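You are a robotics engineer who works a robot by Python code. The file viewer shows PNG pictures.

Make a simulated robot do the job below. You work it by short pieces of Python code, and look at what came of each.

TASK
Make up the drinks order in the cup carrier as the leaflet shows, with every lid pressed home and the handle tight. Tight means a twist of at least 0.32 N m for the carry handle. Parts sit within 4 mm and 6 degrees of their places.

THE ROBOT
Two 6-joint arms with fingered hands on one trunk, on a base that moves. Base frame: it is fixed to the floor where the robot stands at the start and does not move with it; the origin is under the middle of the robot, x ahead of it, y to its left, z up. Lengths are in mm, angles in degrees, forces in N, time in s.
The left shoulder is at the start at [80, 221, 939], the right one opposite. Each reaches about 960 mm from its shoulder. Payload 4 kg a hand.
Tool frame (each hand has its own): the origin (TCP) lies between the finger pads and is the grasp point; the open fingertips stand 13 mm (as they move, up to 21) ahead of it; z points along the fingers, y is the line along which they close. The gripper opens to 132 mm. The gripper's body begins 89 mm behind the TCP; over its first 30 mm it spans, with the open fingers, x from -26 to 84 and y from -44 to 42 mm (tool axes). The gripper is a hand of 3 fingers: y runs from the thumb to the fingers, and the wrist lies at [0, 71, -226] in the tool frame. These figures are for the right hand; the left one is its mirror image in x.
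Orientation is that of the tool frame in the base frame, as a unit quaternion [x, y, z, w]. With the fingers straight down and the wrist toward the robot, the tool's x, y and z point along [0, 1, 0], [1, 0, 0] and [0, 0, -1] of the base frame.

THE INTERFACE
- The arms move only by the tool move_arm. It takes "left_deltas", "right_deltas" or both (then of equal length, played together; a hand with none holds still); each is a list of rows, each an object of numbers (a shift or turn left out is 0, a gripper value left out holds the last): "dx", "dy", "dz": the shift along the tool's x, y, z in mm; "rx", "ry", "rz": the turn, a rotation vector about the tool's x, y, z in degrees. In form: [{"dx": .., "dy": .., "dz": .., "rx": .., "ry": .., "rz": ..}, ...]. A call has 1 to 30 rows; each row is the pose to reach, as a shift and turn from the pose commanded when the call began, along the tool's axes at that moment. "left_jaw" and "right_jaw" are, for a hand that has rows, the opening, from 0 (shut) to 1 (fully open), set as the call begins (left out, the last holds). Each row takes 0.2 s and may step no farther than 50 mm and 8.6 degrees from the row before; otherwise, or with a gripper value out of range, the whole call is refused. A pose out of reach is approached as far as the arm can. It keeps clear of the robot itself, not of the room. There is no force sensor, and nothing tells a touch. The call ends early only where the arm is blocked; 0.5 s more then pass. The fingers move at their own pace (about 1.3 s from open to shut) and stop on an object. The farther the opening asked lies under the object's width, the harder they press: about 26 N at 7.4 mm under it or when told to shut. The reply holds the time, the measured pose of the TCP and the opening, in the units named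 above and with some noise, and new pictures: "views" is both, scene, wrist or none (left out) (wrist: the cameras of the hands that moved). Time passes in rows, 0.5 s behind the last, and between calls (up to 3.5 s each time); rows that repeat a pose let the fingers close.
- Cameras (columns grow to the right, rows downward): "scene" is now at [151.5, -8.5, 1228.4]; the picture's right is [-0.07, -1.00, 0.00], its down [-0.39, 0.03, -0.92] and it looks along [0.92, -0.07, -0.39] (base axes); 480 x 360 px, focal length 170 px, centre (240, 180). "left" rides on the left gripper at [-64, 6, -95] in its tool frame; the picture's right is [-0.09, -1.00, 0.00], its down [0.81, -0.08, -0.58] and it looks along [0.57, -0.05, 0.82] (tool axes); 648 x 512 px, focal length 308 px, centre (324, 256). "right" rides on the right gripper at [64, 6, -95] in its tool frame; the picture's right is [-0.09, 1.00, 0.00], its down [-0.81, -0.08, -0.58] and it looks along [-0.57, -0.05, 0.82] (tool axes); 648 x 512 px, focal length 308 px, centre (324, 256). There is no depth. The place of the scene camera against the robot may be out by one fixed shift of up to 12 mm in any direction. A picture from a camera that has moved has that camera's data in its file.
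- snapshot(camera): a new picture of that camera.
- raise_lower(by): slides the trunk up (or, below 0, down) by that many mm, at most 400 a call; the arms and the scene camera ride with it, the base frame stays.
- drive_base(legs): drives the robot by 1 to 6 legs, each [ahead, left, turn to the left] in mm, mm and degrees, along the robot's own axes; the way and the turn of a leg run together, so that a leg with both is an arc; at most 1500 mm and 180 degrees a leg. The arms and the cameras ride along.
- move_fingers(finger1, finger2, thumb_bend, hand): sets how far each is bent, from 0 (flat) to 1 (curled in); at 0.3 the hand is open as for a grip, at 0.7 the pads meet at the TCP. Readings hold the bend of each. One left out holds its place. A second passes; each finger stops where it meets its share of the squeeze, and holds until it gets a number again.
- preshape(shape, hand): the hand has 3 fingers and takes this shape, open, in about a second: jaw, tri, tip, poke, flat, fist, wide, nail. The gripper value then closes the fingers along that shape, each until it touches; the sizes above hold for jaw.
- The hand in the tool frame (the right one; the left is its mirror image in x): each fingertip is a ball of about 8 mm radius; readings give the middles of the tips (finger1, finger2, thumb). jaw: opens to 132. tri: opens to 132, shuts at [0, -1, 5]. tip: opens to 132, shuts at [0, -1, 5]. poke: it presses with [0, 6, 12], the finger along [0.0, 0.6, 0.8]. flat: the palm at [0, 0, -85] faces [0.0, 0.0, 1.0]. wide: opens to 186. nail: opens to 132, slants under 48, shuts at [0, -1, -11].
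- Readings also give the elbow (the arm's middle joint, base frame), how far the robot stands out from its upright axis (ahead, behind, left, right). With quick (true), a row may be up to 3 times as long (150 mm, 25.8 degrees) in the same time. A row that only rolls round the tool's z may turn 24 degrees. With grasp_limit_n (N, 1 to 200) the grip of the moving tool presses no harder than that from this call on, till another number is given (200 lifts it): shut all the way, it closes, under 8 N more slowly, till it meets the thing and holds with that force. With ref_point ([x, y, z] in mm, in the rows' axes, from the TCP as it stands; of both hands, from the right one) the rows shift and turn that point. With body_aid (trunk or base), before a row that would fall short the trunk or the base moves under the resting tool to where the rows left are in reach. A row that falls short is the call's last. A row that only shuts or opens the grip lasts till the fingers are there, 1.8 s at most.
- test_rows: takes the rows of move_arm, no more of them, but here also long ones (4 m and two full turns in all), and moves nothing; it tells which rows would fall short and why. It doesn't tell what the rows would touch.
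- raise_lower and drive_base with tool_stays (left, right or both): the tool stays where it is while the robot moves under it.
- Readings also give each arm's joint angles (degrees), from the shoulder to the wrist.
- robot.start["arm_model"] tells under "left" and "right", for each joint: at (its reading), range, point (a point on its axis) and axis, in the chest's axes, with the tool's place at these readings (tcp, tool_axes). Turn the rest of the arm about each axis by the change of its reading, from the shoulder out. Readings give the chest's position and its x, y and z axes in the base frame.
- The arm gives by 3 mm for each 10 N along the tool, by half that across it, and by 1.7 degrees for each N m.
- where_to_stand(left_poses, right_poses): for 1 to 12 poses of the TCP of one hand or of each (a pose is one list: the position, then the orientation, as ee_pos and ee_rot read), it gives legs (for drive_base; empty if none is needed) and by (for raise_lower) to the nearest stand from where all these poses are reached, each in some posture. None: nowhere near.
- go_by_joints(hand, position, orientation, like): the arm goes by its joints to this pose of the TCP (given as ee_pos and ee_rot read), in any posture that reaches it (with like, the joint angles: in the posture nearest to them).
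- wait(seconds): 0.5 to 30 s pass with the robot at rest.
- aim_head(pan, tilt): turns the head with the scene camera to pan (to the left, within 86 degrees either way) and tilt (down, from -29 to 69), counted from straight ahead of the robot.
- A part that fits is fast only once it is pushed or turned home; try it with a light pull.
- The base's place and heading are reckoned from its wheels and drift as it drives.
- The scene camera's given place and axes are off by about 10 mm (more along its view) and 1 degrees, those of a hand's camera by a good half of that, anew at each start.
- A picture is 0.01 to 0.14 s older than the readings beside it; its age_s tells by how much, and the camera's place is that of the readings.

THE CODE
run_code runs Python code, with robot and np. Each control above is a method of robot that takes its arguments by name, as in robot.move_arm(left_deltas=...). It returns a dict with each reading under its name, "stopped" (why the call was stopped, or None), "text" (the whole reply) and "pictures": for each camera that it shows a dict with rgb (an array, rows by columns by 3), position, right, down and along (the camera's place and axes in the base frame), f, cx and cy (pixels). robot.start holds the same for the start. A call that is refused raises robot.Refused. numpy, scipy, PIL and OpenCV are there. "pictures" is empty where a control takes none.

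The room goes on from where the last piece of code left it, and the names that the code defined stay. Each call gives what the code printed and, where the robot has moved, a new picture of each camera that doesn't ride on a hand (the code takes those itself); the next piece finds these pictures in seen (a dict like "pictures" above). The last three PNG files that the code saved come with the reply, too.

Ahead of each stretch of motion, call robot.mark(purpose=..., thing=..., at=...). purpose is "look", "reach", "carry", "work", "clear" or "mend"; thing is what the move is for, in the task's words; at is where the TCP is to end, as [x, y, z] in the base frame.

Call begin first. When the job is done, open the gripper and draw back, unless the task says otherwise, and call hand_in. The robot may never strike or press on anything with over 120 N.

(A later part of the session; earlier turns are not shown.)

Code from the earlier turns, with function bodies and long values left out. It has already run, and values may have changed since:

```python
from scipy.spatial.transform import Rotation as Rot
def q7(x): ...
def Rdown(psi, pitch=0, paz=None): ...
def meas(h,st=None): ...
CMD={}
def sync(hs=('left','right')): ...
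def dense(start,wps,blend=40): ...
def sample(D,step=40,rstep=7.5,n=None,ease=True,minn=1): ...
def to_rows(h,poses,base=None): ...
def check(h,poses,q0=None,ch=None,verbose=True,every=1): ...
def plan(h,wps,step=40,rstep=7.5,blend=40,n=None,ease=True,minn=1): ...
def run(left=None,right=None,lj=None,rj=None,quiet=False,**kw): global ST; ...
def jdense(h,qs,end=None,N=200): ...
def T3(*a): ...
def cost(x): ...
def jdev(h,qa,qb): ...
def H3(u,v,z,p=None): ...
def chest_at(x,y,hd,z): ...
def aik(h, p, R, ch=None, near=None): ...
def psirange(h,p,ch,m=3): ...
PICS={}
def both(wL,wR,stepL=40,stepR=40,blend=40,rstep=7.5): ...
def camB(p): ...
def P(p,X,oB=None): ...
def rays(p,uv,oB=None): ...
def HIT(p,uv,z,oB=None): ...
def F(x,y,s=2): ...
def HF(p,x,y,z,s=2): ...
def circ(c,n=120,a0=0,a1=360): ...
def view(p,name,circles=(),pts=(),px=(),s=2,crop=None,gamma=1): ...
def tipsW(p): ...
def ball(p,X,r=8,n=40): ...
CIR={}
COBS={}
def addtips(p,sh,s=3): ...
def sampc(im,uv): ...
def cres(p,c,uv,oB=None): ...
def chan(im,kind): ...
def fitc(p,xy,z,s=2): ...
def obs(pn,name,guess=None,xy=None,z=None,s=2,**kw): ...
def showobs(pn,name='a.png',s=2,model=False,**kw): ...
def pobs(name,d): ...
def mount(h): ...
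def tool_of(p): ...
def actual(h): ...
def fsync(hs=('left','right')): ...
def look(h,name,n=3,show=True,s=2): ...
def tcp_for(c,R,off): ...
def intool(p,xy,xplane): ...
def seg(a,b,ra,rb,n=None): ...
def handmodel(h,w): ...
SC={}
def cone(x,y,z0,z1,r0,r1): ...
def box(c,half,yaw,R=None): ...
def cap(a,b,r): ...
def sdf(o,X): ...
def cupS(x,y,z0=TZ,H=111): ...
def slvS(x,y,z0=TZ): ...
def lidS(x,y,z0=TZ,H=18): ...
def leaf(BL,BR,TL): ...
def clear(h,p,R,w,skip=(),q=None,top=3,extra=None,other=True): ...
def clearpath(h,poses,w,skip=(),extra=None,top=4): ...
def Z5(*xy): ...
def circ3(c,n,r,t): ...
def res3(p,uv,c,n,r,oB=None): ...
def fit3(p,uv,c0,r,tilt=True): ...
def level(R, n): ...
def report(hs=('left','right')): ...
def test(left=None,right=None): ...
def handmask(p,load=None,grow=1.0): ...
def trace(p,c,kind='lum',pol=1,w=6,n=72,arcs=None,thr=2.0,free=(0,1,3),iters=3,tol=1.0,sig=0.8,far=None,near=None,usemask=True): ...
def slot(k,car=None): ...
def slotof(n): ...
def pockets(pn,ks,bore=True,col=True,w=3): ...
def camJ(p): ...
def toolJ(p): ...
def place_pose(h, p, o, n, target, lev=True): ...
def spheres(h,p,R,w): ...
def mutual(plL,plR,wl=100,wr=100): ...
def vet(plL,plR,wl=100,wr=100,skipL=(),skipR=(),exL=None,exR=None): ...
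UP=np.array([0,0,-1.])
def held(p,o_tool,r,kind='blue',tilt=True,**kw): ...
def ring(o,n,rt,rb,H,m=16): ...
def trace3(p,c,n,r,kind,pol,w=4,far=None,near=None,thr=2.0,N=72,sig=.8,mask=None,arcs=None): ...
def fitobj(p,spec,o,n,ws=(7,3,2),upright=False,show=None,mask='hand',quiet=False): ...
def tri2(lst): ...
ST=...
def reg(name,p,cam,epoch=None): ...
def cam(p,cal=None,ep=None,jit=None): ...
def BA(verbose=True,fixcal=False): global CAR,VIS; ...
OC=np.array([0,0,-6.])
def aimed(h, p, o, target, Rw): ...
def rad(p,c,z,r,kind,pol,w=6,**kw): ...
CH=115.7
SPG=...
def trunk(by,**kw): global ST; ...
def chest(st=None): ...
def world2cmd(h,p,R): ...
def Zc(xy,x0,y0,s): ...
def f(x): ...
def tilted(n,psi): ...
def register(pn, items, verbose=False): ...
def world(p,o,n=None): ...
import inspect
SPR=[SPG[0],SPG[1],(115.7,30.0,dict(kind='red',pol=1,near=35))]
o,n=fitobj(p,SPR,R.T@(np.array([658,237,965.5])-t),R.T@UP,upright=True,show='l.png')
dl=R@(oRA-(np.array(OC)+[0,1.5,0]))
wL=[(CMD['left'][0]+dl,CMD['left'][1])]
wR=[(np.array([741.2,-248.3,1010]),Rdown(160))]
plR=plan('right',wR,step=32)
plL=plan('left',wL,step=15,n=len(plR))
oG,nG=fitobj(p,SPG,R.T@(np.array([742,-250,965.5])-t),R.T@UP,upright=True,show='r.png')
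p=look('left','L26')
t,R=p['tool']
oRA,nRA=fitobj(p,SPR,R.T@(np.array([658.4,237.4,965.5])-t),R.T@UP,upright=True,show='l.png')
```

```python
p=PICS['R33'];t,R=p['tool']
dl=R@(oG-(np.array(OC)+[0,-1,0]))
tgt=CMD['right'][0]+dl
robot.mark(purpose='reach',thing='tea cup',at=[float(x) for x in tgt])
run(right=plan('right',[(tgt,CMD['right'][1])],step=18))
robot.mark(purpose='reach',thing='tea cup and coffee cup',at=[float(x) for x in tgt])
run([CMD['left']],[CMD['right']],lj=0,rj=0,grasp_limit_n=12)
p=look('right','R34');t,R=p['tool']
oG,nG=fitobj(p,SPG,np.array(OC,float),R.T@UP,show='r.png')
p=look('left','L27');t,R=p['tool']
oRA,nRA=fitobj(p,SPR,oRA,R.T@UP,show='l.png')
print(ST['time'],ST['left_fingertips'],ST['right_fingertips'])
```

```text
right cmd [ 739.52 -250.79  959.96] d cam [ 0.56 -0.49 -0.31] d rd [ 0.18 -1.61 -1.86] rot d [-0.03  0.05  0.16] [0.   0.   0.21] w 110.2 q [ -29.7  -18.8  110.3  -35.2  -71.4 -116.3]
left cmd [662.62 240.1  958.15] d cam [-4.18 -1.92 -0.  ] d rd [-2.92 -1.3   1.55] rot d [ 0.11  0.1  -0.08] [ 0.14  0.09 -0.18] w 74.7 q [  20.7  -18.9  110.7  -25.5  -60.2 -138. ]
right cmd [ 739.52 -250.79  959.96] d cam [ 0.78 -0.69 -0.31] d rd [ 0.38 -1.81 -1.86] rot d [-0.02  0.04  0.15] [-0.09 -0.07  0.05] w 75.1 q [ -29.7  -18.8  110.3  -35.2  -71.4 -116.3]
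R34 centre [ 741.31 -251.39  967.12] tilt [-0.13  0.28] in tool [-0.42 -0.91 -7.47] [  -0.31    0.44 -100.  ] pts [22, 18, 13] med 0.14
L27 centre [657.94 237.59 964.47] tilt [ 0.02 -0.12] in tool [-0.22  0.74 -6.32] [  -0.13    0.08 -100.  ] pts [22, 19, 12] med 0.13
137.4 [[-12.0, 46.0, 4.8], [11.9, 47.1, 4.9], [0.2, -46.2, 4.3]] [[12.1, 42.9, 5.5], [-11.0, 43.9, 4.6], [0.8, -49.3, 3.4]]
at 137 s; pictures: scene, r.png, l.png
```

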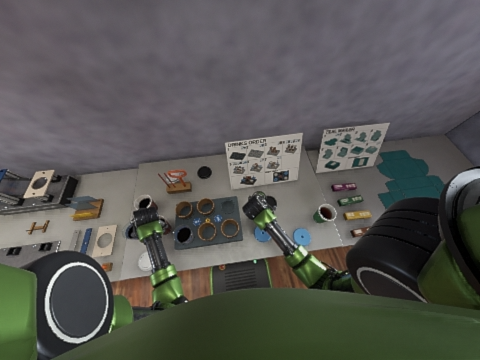

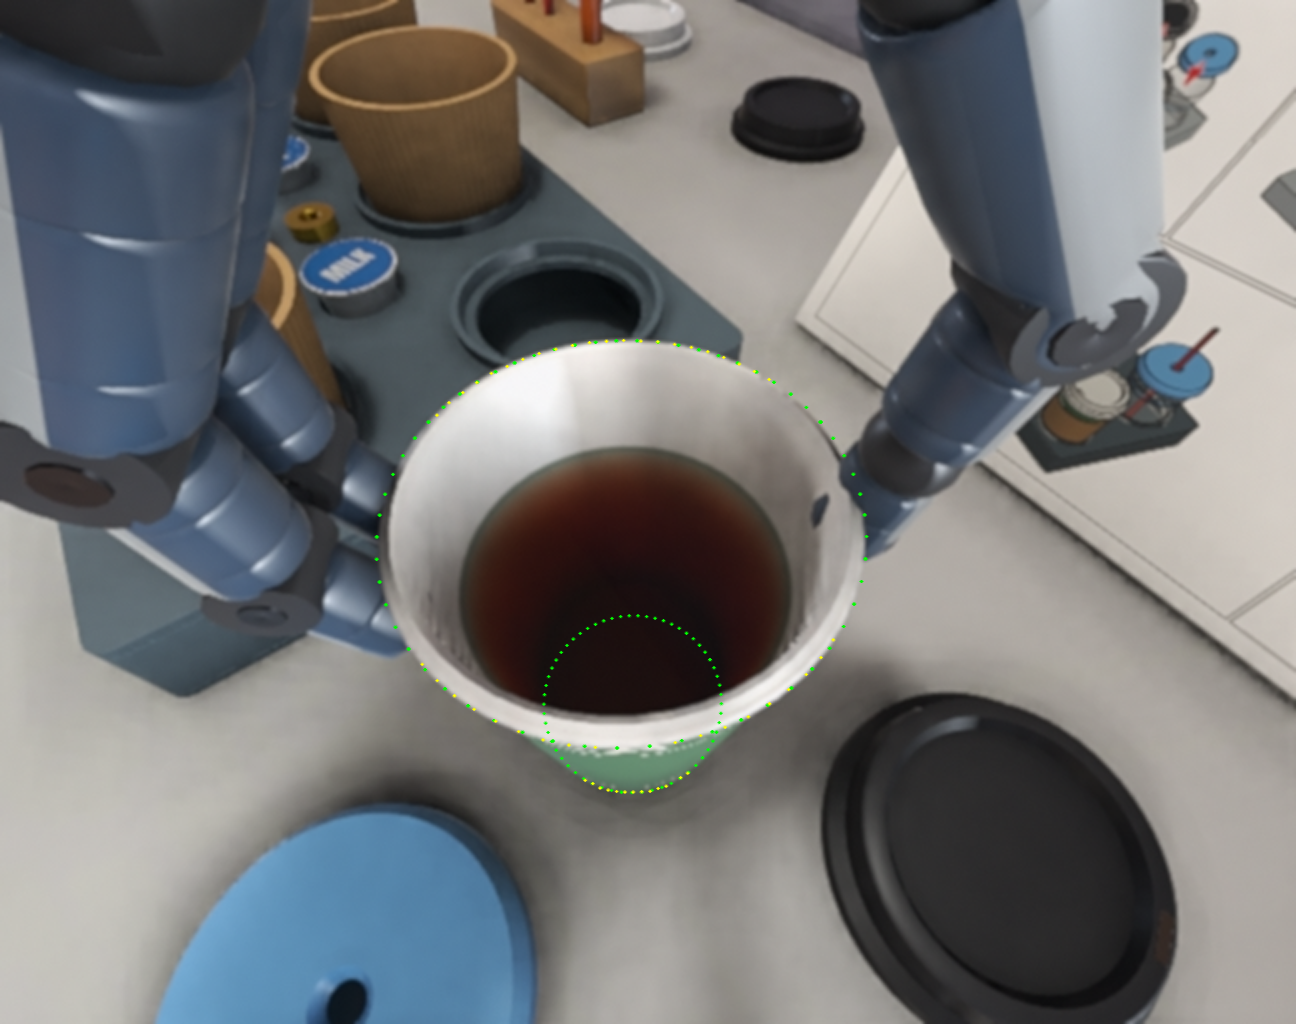

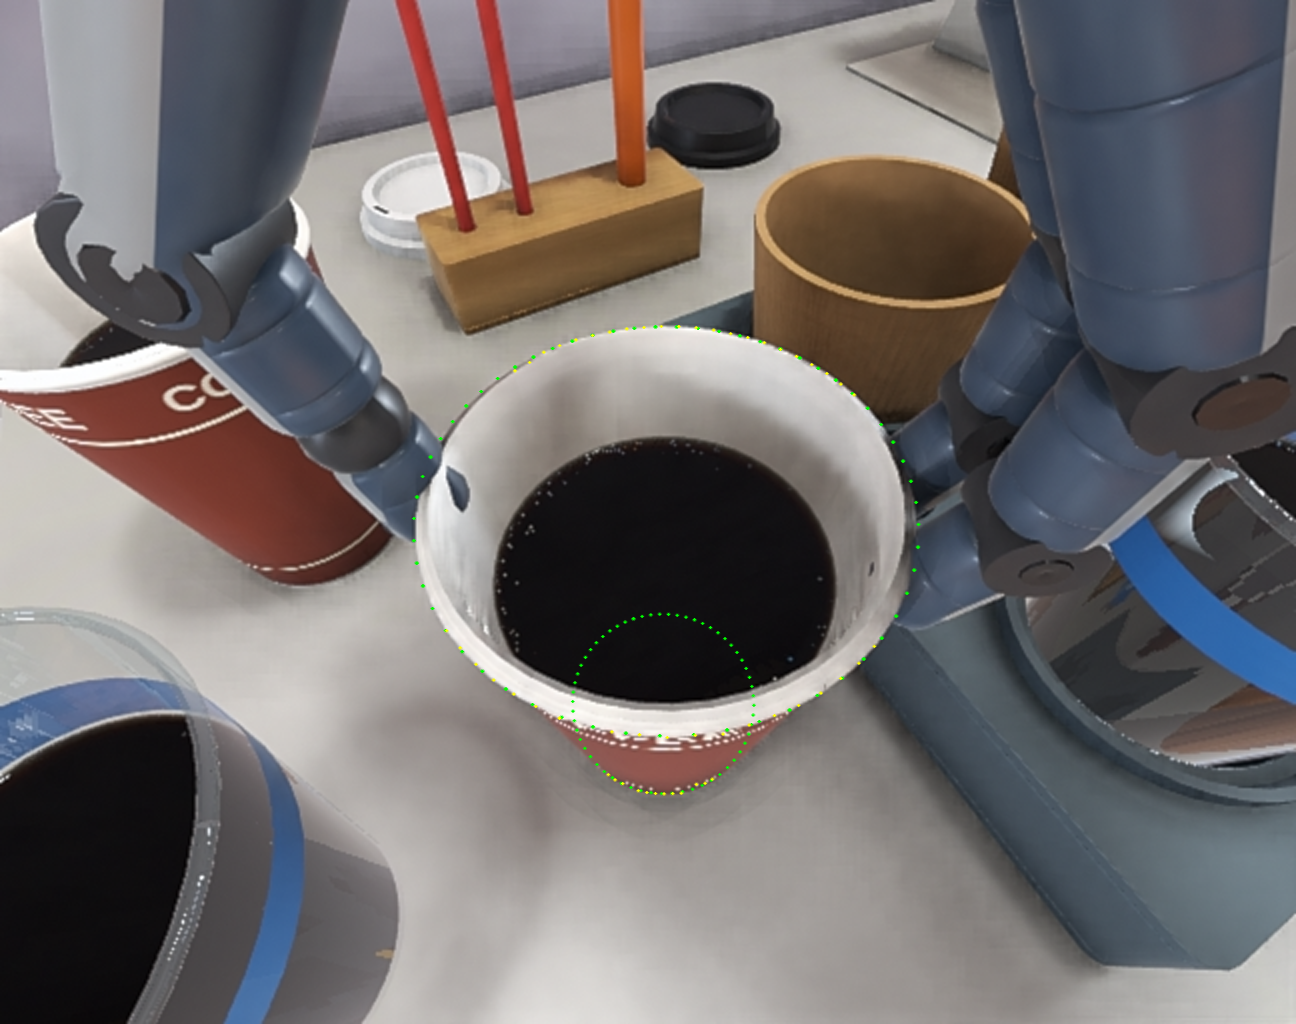

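```python
SC.pop('grnB',None);SC.pop('redA',None)
pR=PICS['R34'];pL=PICS['L27']
sFR=np.r_[(slot('FR')+CIR['sFR'][:2])/2]
hp,hR=aimed('right',pR,oG,np.r_[sFR,928+CH],Rdown(178))
c=CMD['right'][0]
wR=[(np.r_[c[:2],1075],Rdown(163)),(np.r_[hp[:2],1085],hR),(hp,hR)]
c=CMD['left'][0]
wL=[(np.r_[c[:2],1095],Rdown(-120)),(np.array([655,200,1105]),Rdown(-135))]
plL,plR=both(wL,wR,30,30,blend=35)
print(len(plR),hp)
exR=ring(oG,nG,44.5,30,CH);exL=ring(oRA,nRA,44.5,30,CH)
vet(plL,plR,75,75,exL=exL,exR=exR,skipR=('sFR',))
for q in plR: print(q[0])
```

```text
12 [ 648.02 -119.92 1036.54]
left rows 12 worst err 0.0 min margin 9.1
left clearance [(27.3, 'clrA', 'load', 0), (32.1, 'carrier', 'load', 0), (37.9, 'cFL', 'fingerM', 0), (45.7, 'redB', 'thumbM', 0)]
right rows 12 worst err 0.0 min margin 18.1
right clearance [(31.7, 'colFR', 'load', 11), (35.6, 'buA', 'load', 0), (38.1, 'sFM', 'load', 11), (38.2, 'carrier', 'load', 11)]
between arms (np.float64(126.1), 11)
[ 739.52 -250.79  972.59]
[ 739.52 -250.79  996.44]
[ 739.52 -250.79 1024.49]
[ 738.73 -249.65 1052.44]
[ 728.97 -235.69 1073.41]
[ 713.2  -213.14 1077.88]
[ 697.16 -190.19 1079.63]
[ 681.11 -167.24 1081.38]
[ 665.06 -144.29 1082.89]
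[ 651.08 -124.29 1071.51]
[ 648.02 -119.92 1049.16]
[ 648.02 -119.92 1036.54]
at 137 s; pictures: scene
```

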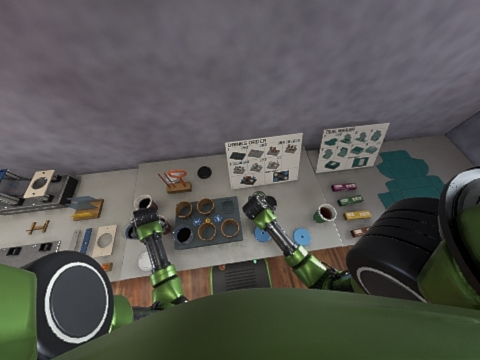

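```python
robot.mark(purpose='carry',thing='tea cup',at=[float(hp[0]),float(hp[1]),961.])
run(plL,plR)
p=look('right','R35')
oG,nG=fitobj(p,SPG[:2],oG,nG)
p['mask']=handmask(p,ring(oG,nG,44.5,30,CH))
register('R35',['sBM','sBL','blA','colBR','boreBR','creamLw'])
view(p,'r.png',circles=[CIR['sFR'],CIR['sBM'],CIR['colBR']])
print(world(p,oG,nG), world(p,oG-nG*CH))
p=look('left','L28')
oRA,nRA=fitobj(p,SPR,oRA,nRA,show='l.png')
```

```text
left cmd [ 655.  200. 1105.] d cam [-2.83 -1.56  1.31] d rd [-4.3 -0.4  2.1] rot d [-0.04  0.03  0.02] [-0.11  0.04  0.08] w 74.8 q [  18.5  -21.7  137.6  -11.6  -77.6 -163.6]
right cmd [ 648.02 -119.92 1036.54] d cam [ 0.48 -0.03 -0.74] d rd [ 0.38 -0.88 -2.94] rot d [-0.31  0.05 -0.21] [-0.44 -0.04 -0.12] w 74.7 q [ -59.8  -13.2  118.5  -37.5  -90.1 -114.5]
R35 centre [ 649.49 -119.08 1041.9 ] tilt [-0.36 -0.95] in tool [-0.89 -0.94 -6.1 ] [  2.16   0.56 -99.98] pts [24, 20] med 0.20
R35 sBM [766.48  15.07 944.74  43.95] 23
R35 sBL [745.05 128.5  944.56  43.95] 39
R35 blA [1021.29   65.19  851.17   47.12] 22
R35 colBR [ 779.25 -100.46  896.35   43.88] 20
R35 boreBR [ 780.48 -100.48  886.63   35.45] 30
R35 creamLw [688.41  58.67 903.55  18.  ] 0
L [ 0.55 -5.32 -1.14 -0.45  0.87  0.68] R [-3.63  0.72 -4.81  0.59 -0.97  0.49] ep1 [-0.32  0.98  0.06] car [697.04   3.12   8.73 131.97 115.1 ] [0.42 0.37 0.06]
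worst px [(('L2', 'slvM'), 1.43), (('L19', 'bBLb'), 1.41), (('L1', 'hdb'), 1.39), (('R35', 'sBM'), 1.18), (('L18', 'hdb'), 1.18)]
R35 jit [-0.16  0.02  0.51  0.03  0.03  0.07]
(array([ 649.62, -118.83, 1041.45]), array([-0.01, -0.02,  1.  ])) [ 650.21 -116.96  925.77]
L28 centre [ 651.48  197.94 1112.5 ] tilt [-0.34 -0.03] in tool [-0.13  0.84 -6.19] [  -0.37    0.54 -100.  ] pts [23, 19, 14] med 0.13
at 140 s; pictures: scene, r.png, l.png
```

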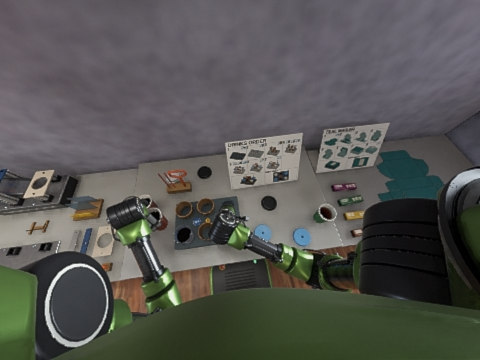

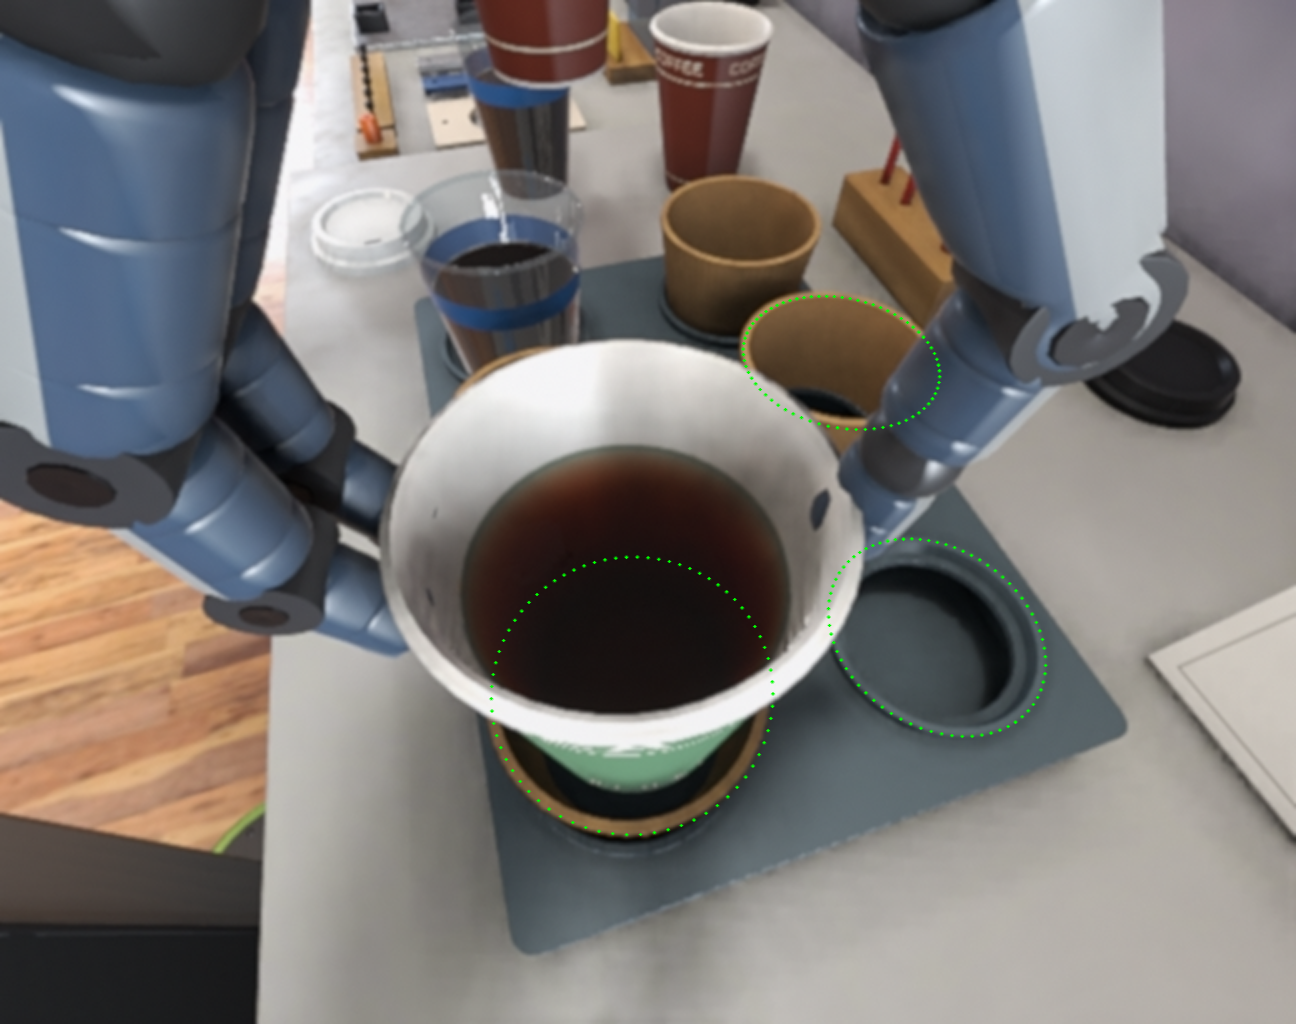

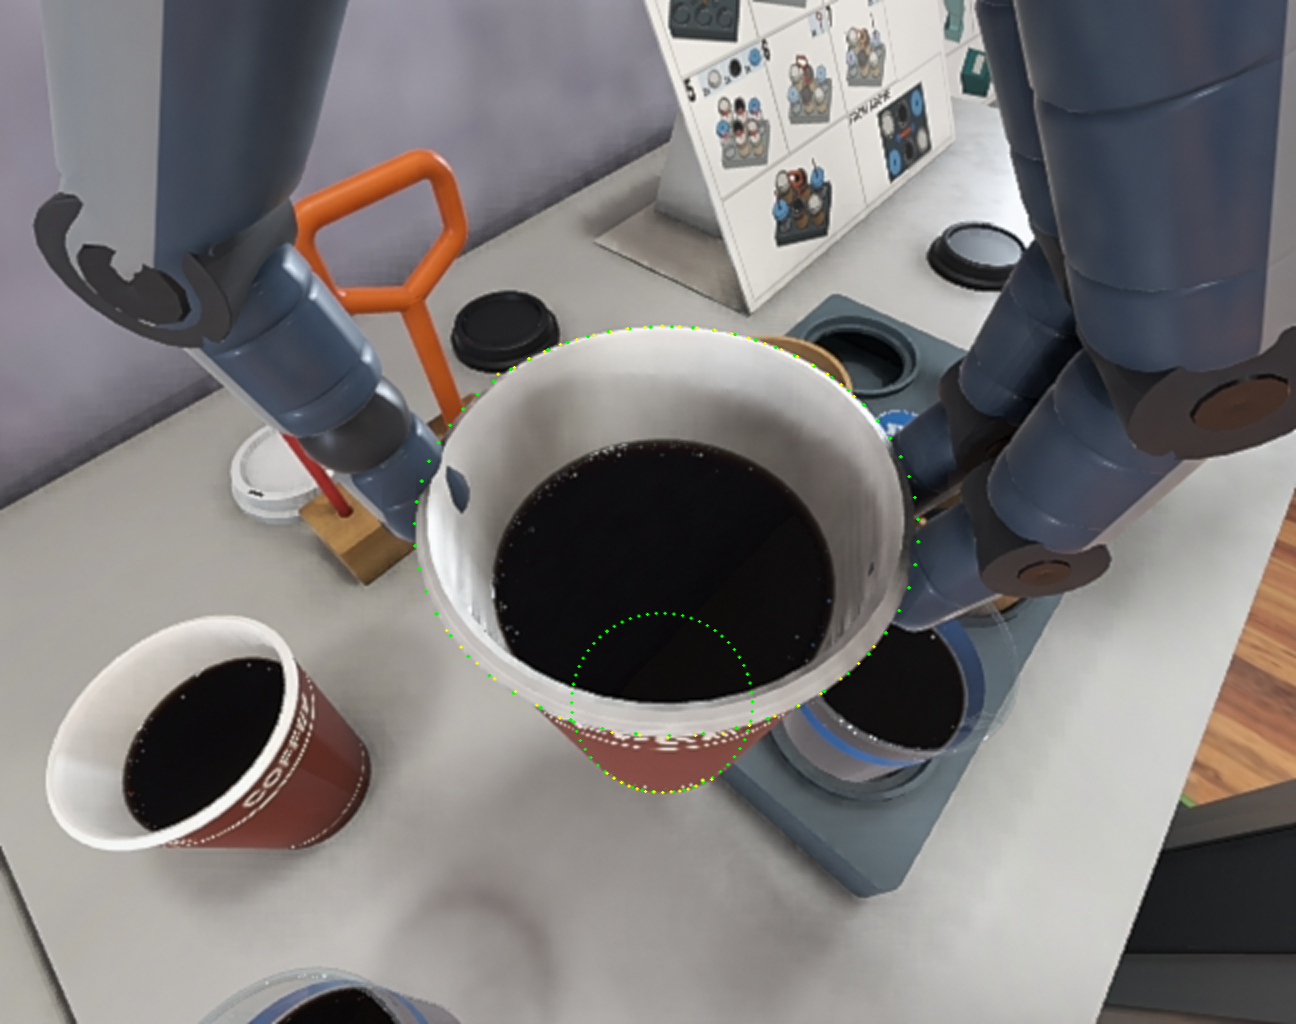

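```python
p=PICS['R35']
oG,nG=fitobj(p,SPG,np.array([-0.5,-0.9,-7]),np.array([0,0,-1.]),show='r.png')
print(world(p,oG,nG), world(p,oG-nG*CH), slot('FR'),CIR['sFR'])
sFR=(slot('FR')*.6+CIR['sFR'][:2]*.4)
tp,tR=place_pose('right',p,oG,nG,np.r_[sFR,852.3+CH])
print(tp,np.degrees(Rot.from_matrix(tR@CMD['right'][1].T).as_rotvec()))
```

```text
R35 centre [ 649.53 -119.22 1042.47] tilt [-0.3  -0.29] in tool [-0.74 -0.99 -6.68] [  0.99   0.5  -99.99] pts [23, 20, 13] med 0.15
(array([ 649.66, -118.98, 1042.03]), array([-0., -0.,  1.])) [ 650.13 -118.45  926.33] [ 649.29 -120.67] [ 650.14 -119.93  944.65   44.22]
[ 647.96 -121.35  962.52] [-0.26  0.23  0.  ]
at 140 s; pictures: r.png
```

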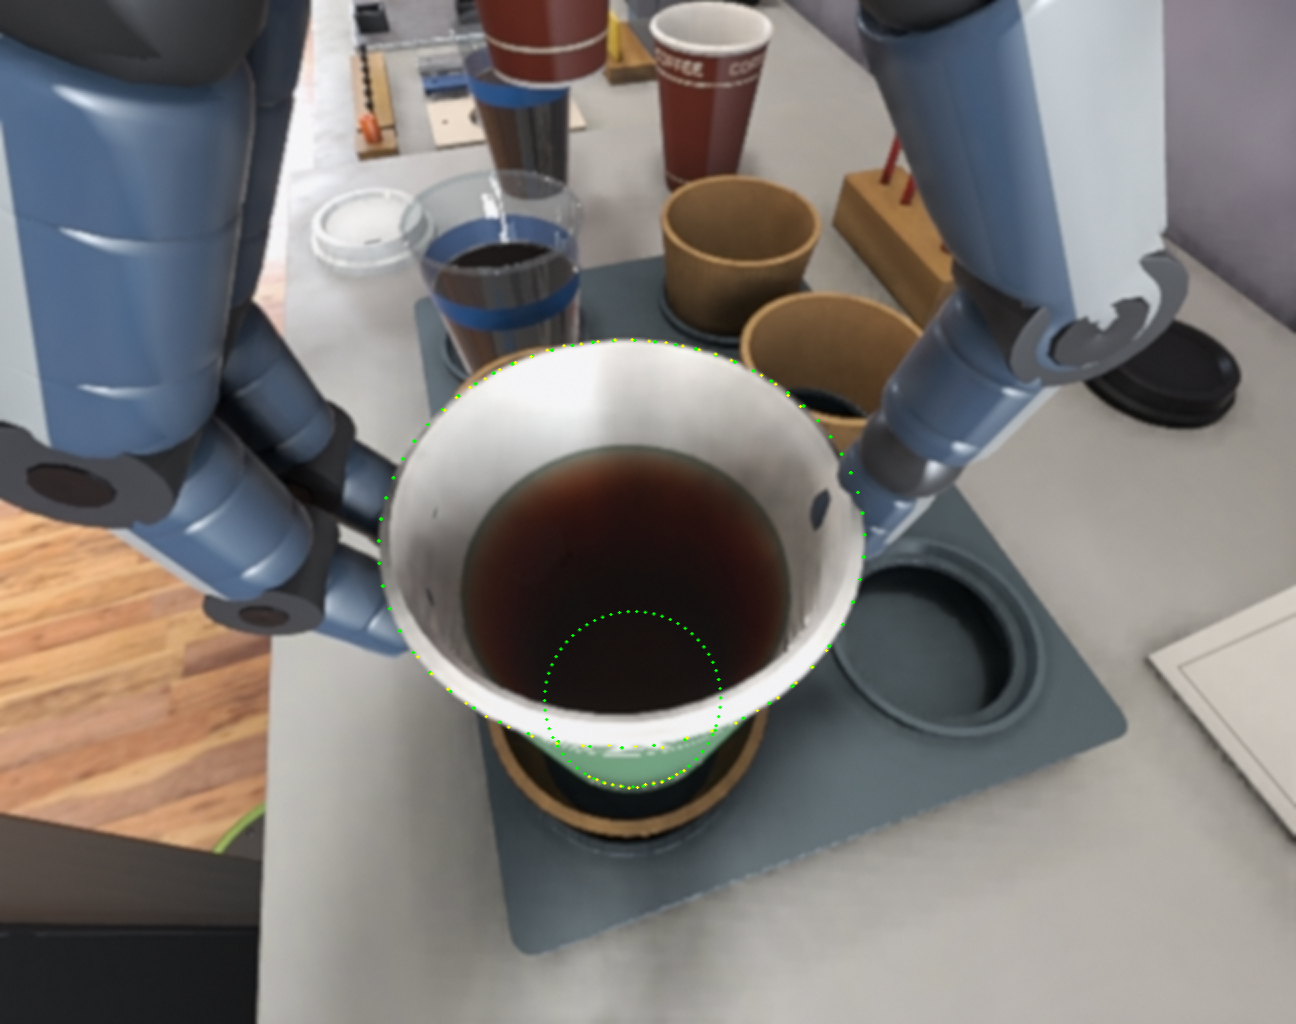

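```python
robot.mark(purpose='carry',thing='tea cup',at=[float(x) for x in tp])
run(right=plan('right',[(tp+[0,0,45],tR),(tp,tR)],step=16))
p=look('right','R36')
oG2,nG2=fitobj(p,SPG[:2],oG,nG,upright=True)
p['mask']=handmask(p,ring(oG,nG,44.5,30,CH))
register('R36',['sBM','sBL','blA','colBR','boreBR'])
view(p,'r.png',circles=[CIR['sFR'],CIR['sBM'],CIR['colBR']])
print(world(p,oG2,nG2))
```

```text
right cmd [ 647.96 -121.35  962.52] d cam [1.89 0.7  0.08] d rd [ 1.14 -0.05 -1.72] rot d [-0.05 -0.26 -0.13] [-0.02 -0.11 -0.28] w 74.1 q [ -59.8  -13.9  106.9  -38.1  -80.3 -107. ]
R36 centre [ 650.95 -120.05  970.01] tilt [-0. -0.] in tool [-0.61 -1.08 -7.41] [   0.48   -0.13 -100.  ] pts [24, 19] med 0.17
R36 sBM [761.26  14.14 944.72  43.86] 6
R36 sBL [748.17 127.04 944.64  43.92] 24
R36 blA [1022.21   64.63  851.25   47.1 ] 14
R36 colBR [ 780.77 -100.53  896.32   43.89] 21
R36 boreBR [ 780.96 -100.74  886.61   35.47] 23
L [ 0.57 -5.32 -1.16 -0.45  0.87  0.68] R [-3.64  0.74 -4.79  0.59 -0.96  0.5 ] ep1 [-0.26  0.99  0.06] car [697.09   3.15   8.74 131.98 115.11] [0.41 0.36 0.06]
worst px [(('R36', 'sBM'), 2.49), (('L2', 'slvM'), 1.43), (('L19', 'bBLb'), 1.41), (('L1', 'hdb'), 1.39), (('R35', 'sBM'), 1.26)]
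R36 jit [ 0.42 -0.2   0.01 -0.01  0.09  0.03]
(array([ 650.35, -120.11,  969.89]), array([ 0., -0.,  1.]))
at 142 s; pictures: scene, r.png
```

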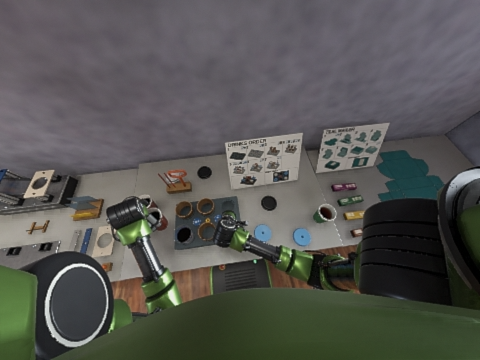

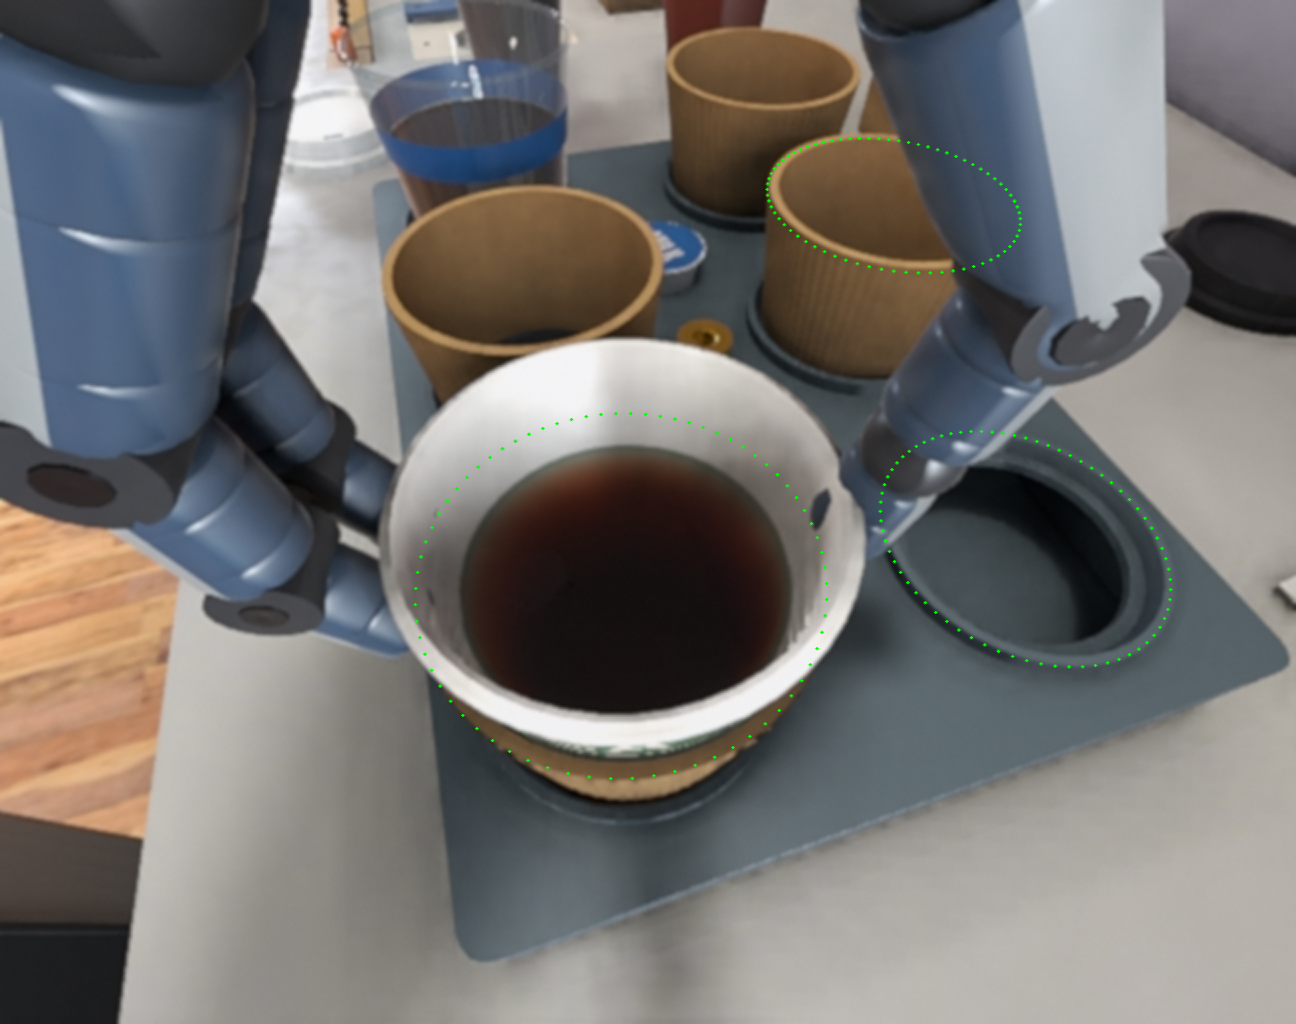

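```python
COBS.pop(('R36','sBM'),None)
SC['cFR']=cone(650.3,-120.2,853,969.5,30,44.5)
print(CIR['grnA'],CIR['redB'])
def hover_cup(h,pn,o,sl,psi,bz=928):
    xy=slot(sl)*.6+CIR['s'+sl][:2]*.4 if 's'+sl in CIR else slot(sl)
    return aimed(h,PICS[pn],o,np.r_[xy,bz+CH],Rdown(psi))
p=PICS['L28']
hp,hR=hover_cup('left','L28',oRA,'FM',-168)
c=CMD['right'][0]
wR=[(np.r_[c[:2],1025],CMD['right'][1]),(np.array([700,-330,1035]),Rdown(150)),(np.array([728.5,-614.5,1012]),Rdown(108))]
wL=[(np.r_[hp[:2],1105],hR),(hp,hR)]
plL,plR=both(wL,wR,30,42,blend=35)
print(len(plR),hp)
exL=ring(oRA,nRA,44.5,30,CH)
vet(plL,plR,75,106,exL=exL,skipL=('sFM',),skipR=('cFR','sFR'))
for q in plL: print(q[0])
```

```text
[ 729.25 -613.83  964.23   44.21] [771.55 337.3  964.25  44.21]
15 [ 635.79   -5.49 1036.2 ]
left rows 15 worst err 0.0 min margin 4.6
left clearance [(26.3, 'cFL', 'load', 2), (30.0, 'colFM', 'load', 14), (35.7, 'cFR', 'load', 14), (36.5, 'carrier', 'load', 14)]
right rows 15 worst err 0.0 min margin 17.1
right clearance [(36.0, 'grnA', 'thumbT', 13), (63.7, 'sFM', 'fingerT', 0), (73.0, 'colFR', 'thumbT', 0), (76.8, 'colBR', 'thumbT', 0)]
between arms (np.float64(128.6), 1)
right hand would fall short: row 12, 13, 14, 15 (row 12: the arm would meet the robot's body; short by 42.0 mm and 6.0 degrees; another posture of the arm reaches the last pose; with body_aid the robot looks for a place from which the rows are in reach)
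left fingertips at the last pose, as now bent (base frame): [[584.0, -4.0, 1033.0], [588.0, -28.0, 1033.0], [677.0, 3.0, 1034.0]]
right fingertips at the last pose, as now bent (base frame): [[704.0, -578.0, 1006.0], [726.0, -570.0, 1006.0], [743.0, -662.0, 1007.0]]
[ 654.19  191.37 1105.  ]
[ 652.67  175.08 1105.  ]
[ 650.88  155.91 1105.  ]
[ 649.09  136.74 1105.  ]
[ 647.29  117.57 1105.  ]
[ 645.5   98.4 1105. ]
[ 643.71   79.23 1105.  ]
[ 641.92   60.06 1105.  ]
[ 640.13   40.89 1105.  ]
[ 638.34   21.74 1104.48]
[ 636.71    4.34 1097.12]
[ 635.88   -4.51 1080.42]
[ 635.79   -5.49 1061.23]
[ 635.79   -5.49 1044.86]
[ 635.79   -5.49 1036.2 ]
at 142 s; pictures: scene
```

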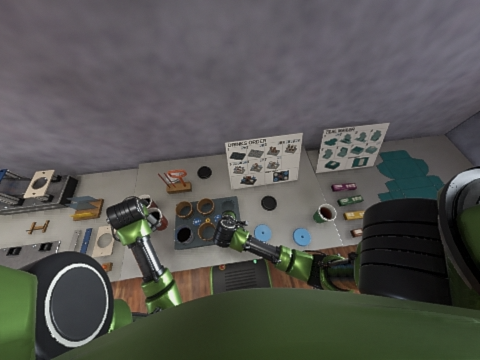

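```python
for psi in (40,55,70,85,95):
    wR=[(np.r_[c[:2],1025],CMD['right'][1]),(np.array([740,-330,1035]),Rdown(135)),(np.array([728.5,-614.5,1012]),Rdown(psi)),(np.array([728.5,-614.5,959]),Rdown(psi)),(np.array([728.5,-614.5,1060]),Rdown(psi))]
    pl=plan('right',wR,step=45)
    print(psi,len(pl));check('right',pl,verbose=False);test(None,pl)
```

```text
40 23
right rows 23 worst err 9.6 min margin 0.0
right hand would fall short: row 23 (row 23: joint 5 at its end (1 is at the shoulder); short by 17.0 mm and 0.0 degrees; no clear posture reaches the last pose from here; it does with the base 100.0 mm ahead and 0.0 to the left; it does with the tool turned by [10.0, -12.0, 0.0] degrees about the base axes; with body_aid the robot looks for a place from which the rows are in reach)
right fingertips at the last pose, as now bent (base frame): [[753.0, -579.0, 1054.0], [770.0, -597.0, 1054.0], [691.0, -647.0, 1055.0]]
55 22
right rows 22 worst err 0.0 min margin 6.2
70 20
right rows 20 worst err 0.0 min margin 15.5
85 18
right rows 18 worst err 0.0 min margin 22.3
95 17
right rows 17 worst err 0.0 min margin 22.1
at 142 s; pictures: scene
```

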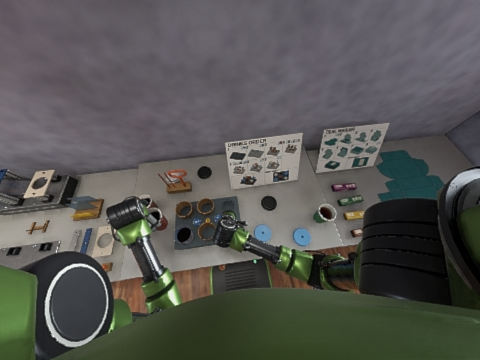

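```python
wR=[(np.r_[c[:2],1025],CMD['right'][1]),(np.array([735,-330,1035]),Rdown(138)),(np.array([728.5,-613.5,1012]),Rdown(87))]
wL=[(np.array([665,100,1100]),Rdown(-150)),(np.r_[hp[:2],1095],hR),(hp,hR)]
plL,plR=both(wL,wR,30,45,blend=35)
ok=vet(plL,plR,75,106,exL=exL,skipL=('sFM',),skipR=('cFR','sFR'))
if ok:
    robot.mark(purpose='clear',thing='tea cup',at=[float(x) for x in c])
    run(right=[CMD['right']],rj=0.82)
    p=look('right','R37');o2,n2=fitobj(p,SPG[:2],oG,nG,upright=True,show='r.png')
```

```text
left rows 15 worst err 0.0 min margin 6.5
left clearance [(18.8, 'cFL', 'load', 8), (30.0, 'colFM', 'load', 14), (35.7, 'cFR', 'load', 14), (36.5, 'carrier', 'load', 14)]
right rows 15 worst err 0.0 min margin 21.6
right clearance [(36.0, 'grnA', 'thumbT', 13), (64.3, 'sFM', 'fingerT', 0), (74.4, 'colFR', 'thumbT', 0), (78.1, 'colBR', 'thumbT', 0)]
between arms (np.float64(128.9), 1)
right cmd [ 647.96 -121.35  962.52] d cam [ 0.76 -0.46 -1.18] d rd [-0.26 -0.65 -1.72] rot d [-0.09 -0.14 -0.1 ] [-0.02 -0.11 -0.28] w 108.0 q [ -59.8  -14.   106.7  -38.1  -80.2 -106.9]
R37 centre [ 650.16 -121.25  970.34] tilt [ 0. -0.] in tool [-0.56 -1.4  -9.  ] [   0.55    0.07 -100.  ] pts [24, 18] med 0.12
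at 143 s; pictures: scene, r.png
```

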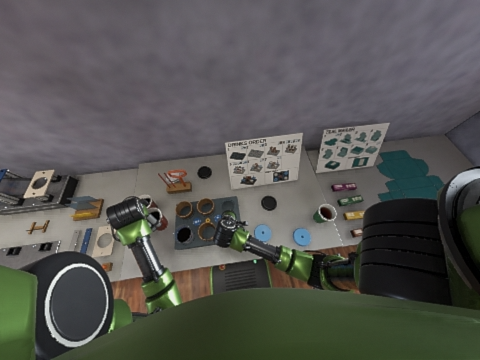

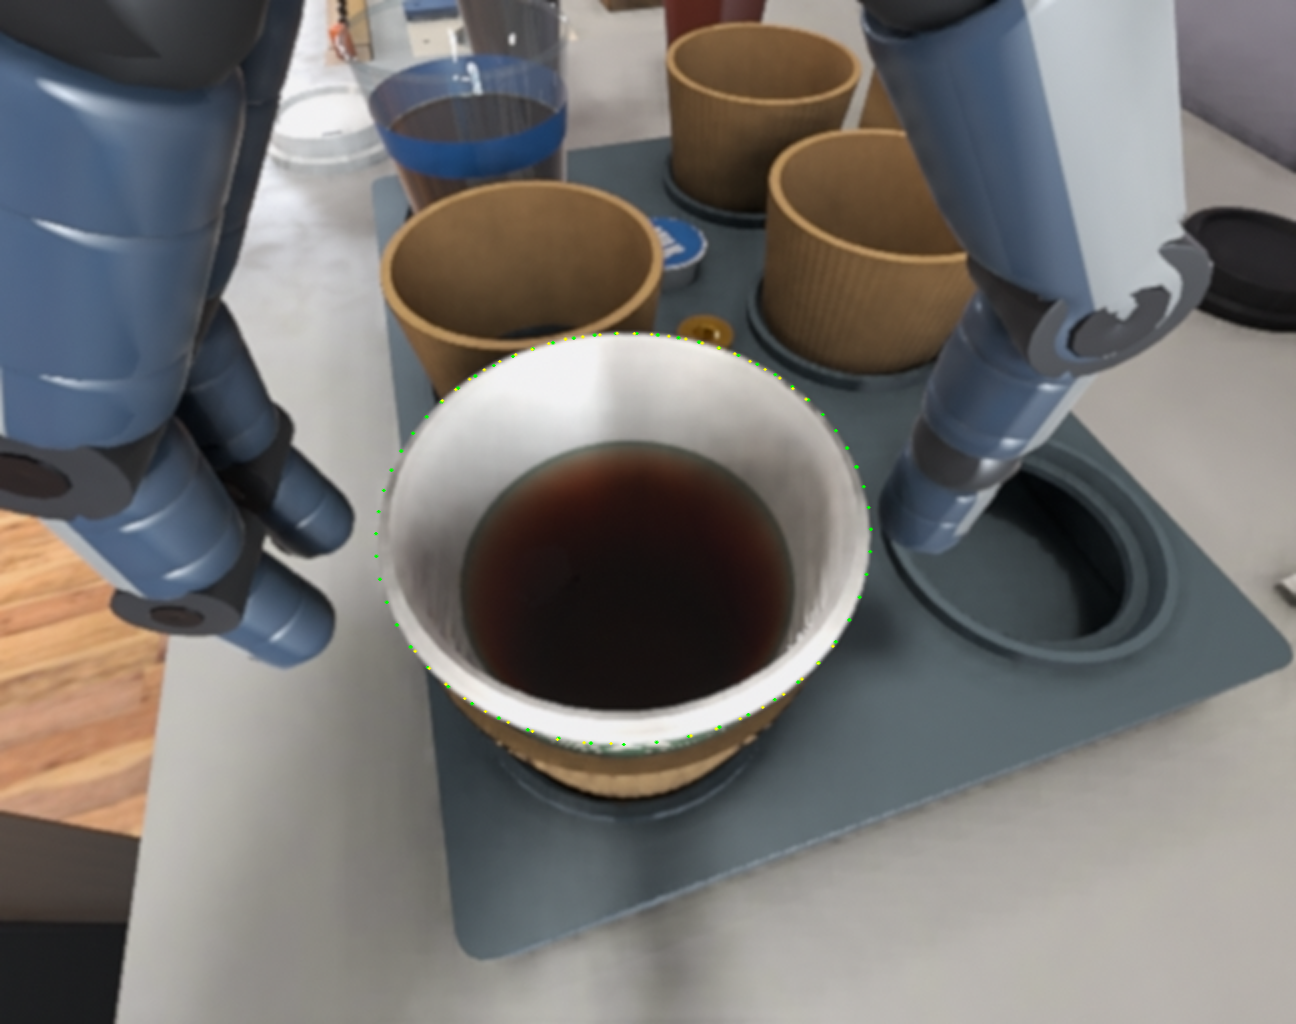

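```python
robot.mark(purpose='carry',thing='coffee cup',at=[float(hp[0]),float(hp[1]),962.])
run(plL,plR)
p=look('right','R38');t,R=p['tool']
oGA,nGA=fitobj(p,SPG,R.T@(np.array([729.3,-613.8,965.5])-t),R.T@UP,upright=True,show='r.png')
p=look('left','L29')
oRA,nRA=fitobj(p,SPR,oRA,nRA)
p['mask']=handmask(p,ring(oRA,nRA,44.5,30,CH))
register('L29',['sBM','sBL','blA','blB','colBR','boreBR'])
view(p,'l.png',circles=[CIR['sFM'],CIR['sBM'],CIR['colBR']])
print(world(p,oRA,nRA), world(p,oRA-nRA*CH),slot('FM'),CIR['sFM'])
```

```text
left cmd [ 635.79   -5.49 1036.2 ] d cam [-5.36 -2.34  1.34] d rd [-5.29 -2.51  1.3 ] rot d [-0.08 -0.18 -0.18] [ 0.01 -0.28 -0.05] w 74.8 q [ -32.6  -33.   132.4  -24.2  -66.9 -141.1]
right cmd [ 728.5 -613.5 1012. ] d cam [ 0.81 -2.75  0.06] d rd [-0.6 -2.  -0.6] rot d [-0.08 -0.14 -0.07] [ 0.11 -0.12  0.02] w 108.1 q [  39.6  -11.8  113.4  -35.   -81.8 -118.9]
R38 centre [ 729.03 -613.92  965.45] tilt [0. 0.] in tool [ 0.52  2.37 46.61] [  -0.24   -0.12 -100.  ] pts [20, 20, 8] med 0.20
L29 centre [ 629.62   -7.71 1044.15] tilt [-0.35 -0.31] in tool [-0.27  0.74 -6.61] [   0.59    0.35 -100.  ] pts [24, 13, 14] med 0.23
L29 sBM [762.94  13.74 944.77  43.91] 37
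L29 sBL [744.2  126.77 944.54  43.93] 7
L29 blA [1019.97   63.82  851.31   47.11] 0
L29 blB [ 813.43 -339.58  851.33   46.95] 28
L29 colBR [ 775.91 -100.48  896.34   43.89] 5
L29 boreBR [ 779.79 -100.6   886.6    35.47] 5
L [ 0.68 -5.41 -1.2  -0.46  0.88  0.68] R [-3.6   0.76 -4.82  0.59 -0.95  0.49] ep1 [-0.31  1.    0.05] car [697.04   3.24   8.73 132.02 115.15] [0.4  0.35 0.06]
worst px [(('L2', 'slvM'), 1.43), (('L19', 'bBLb'), 1.43), (('L1', 'hdb'), 1.39), (('R35', 'sBM'), 1.19), (('L18', 'hdb'), 1.19)]
L29 jit [ 0.54 -0.01  0.2  -0.02  0.04 -0.01]
(array([ 630.25,   -7.65, 1044.01]), array([-0.01, -0.01,  1.  ])) [631.03  -7.05 928.31] [631.8   -6.78] [632.41  -7.34 946.02  43.97]
at 147 s; pictures: scene, r.png, l.png
```

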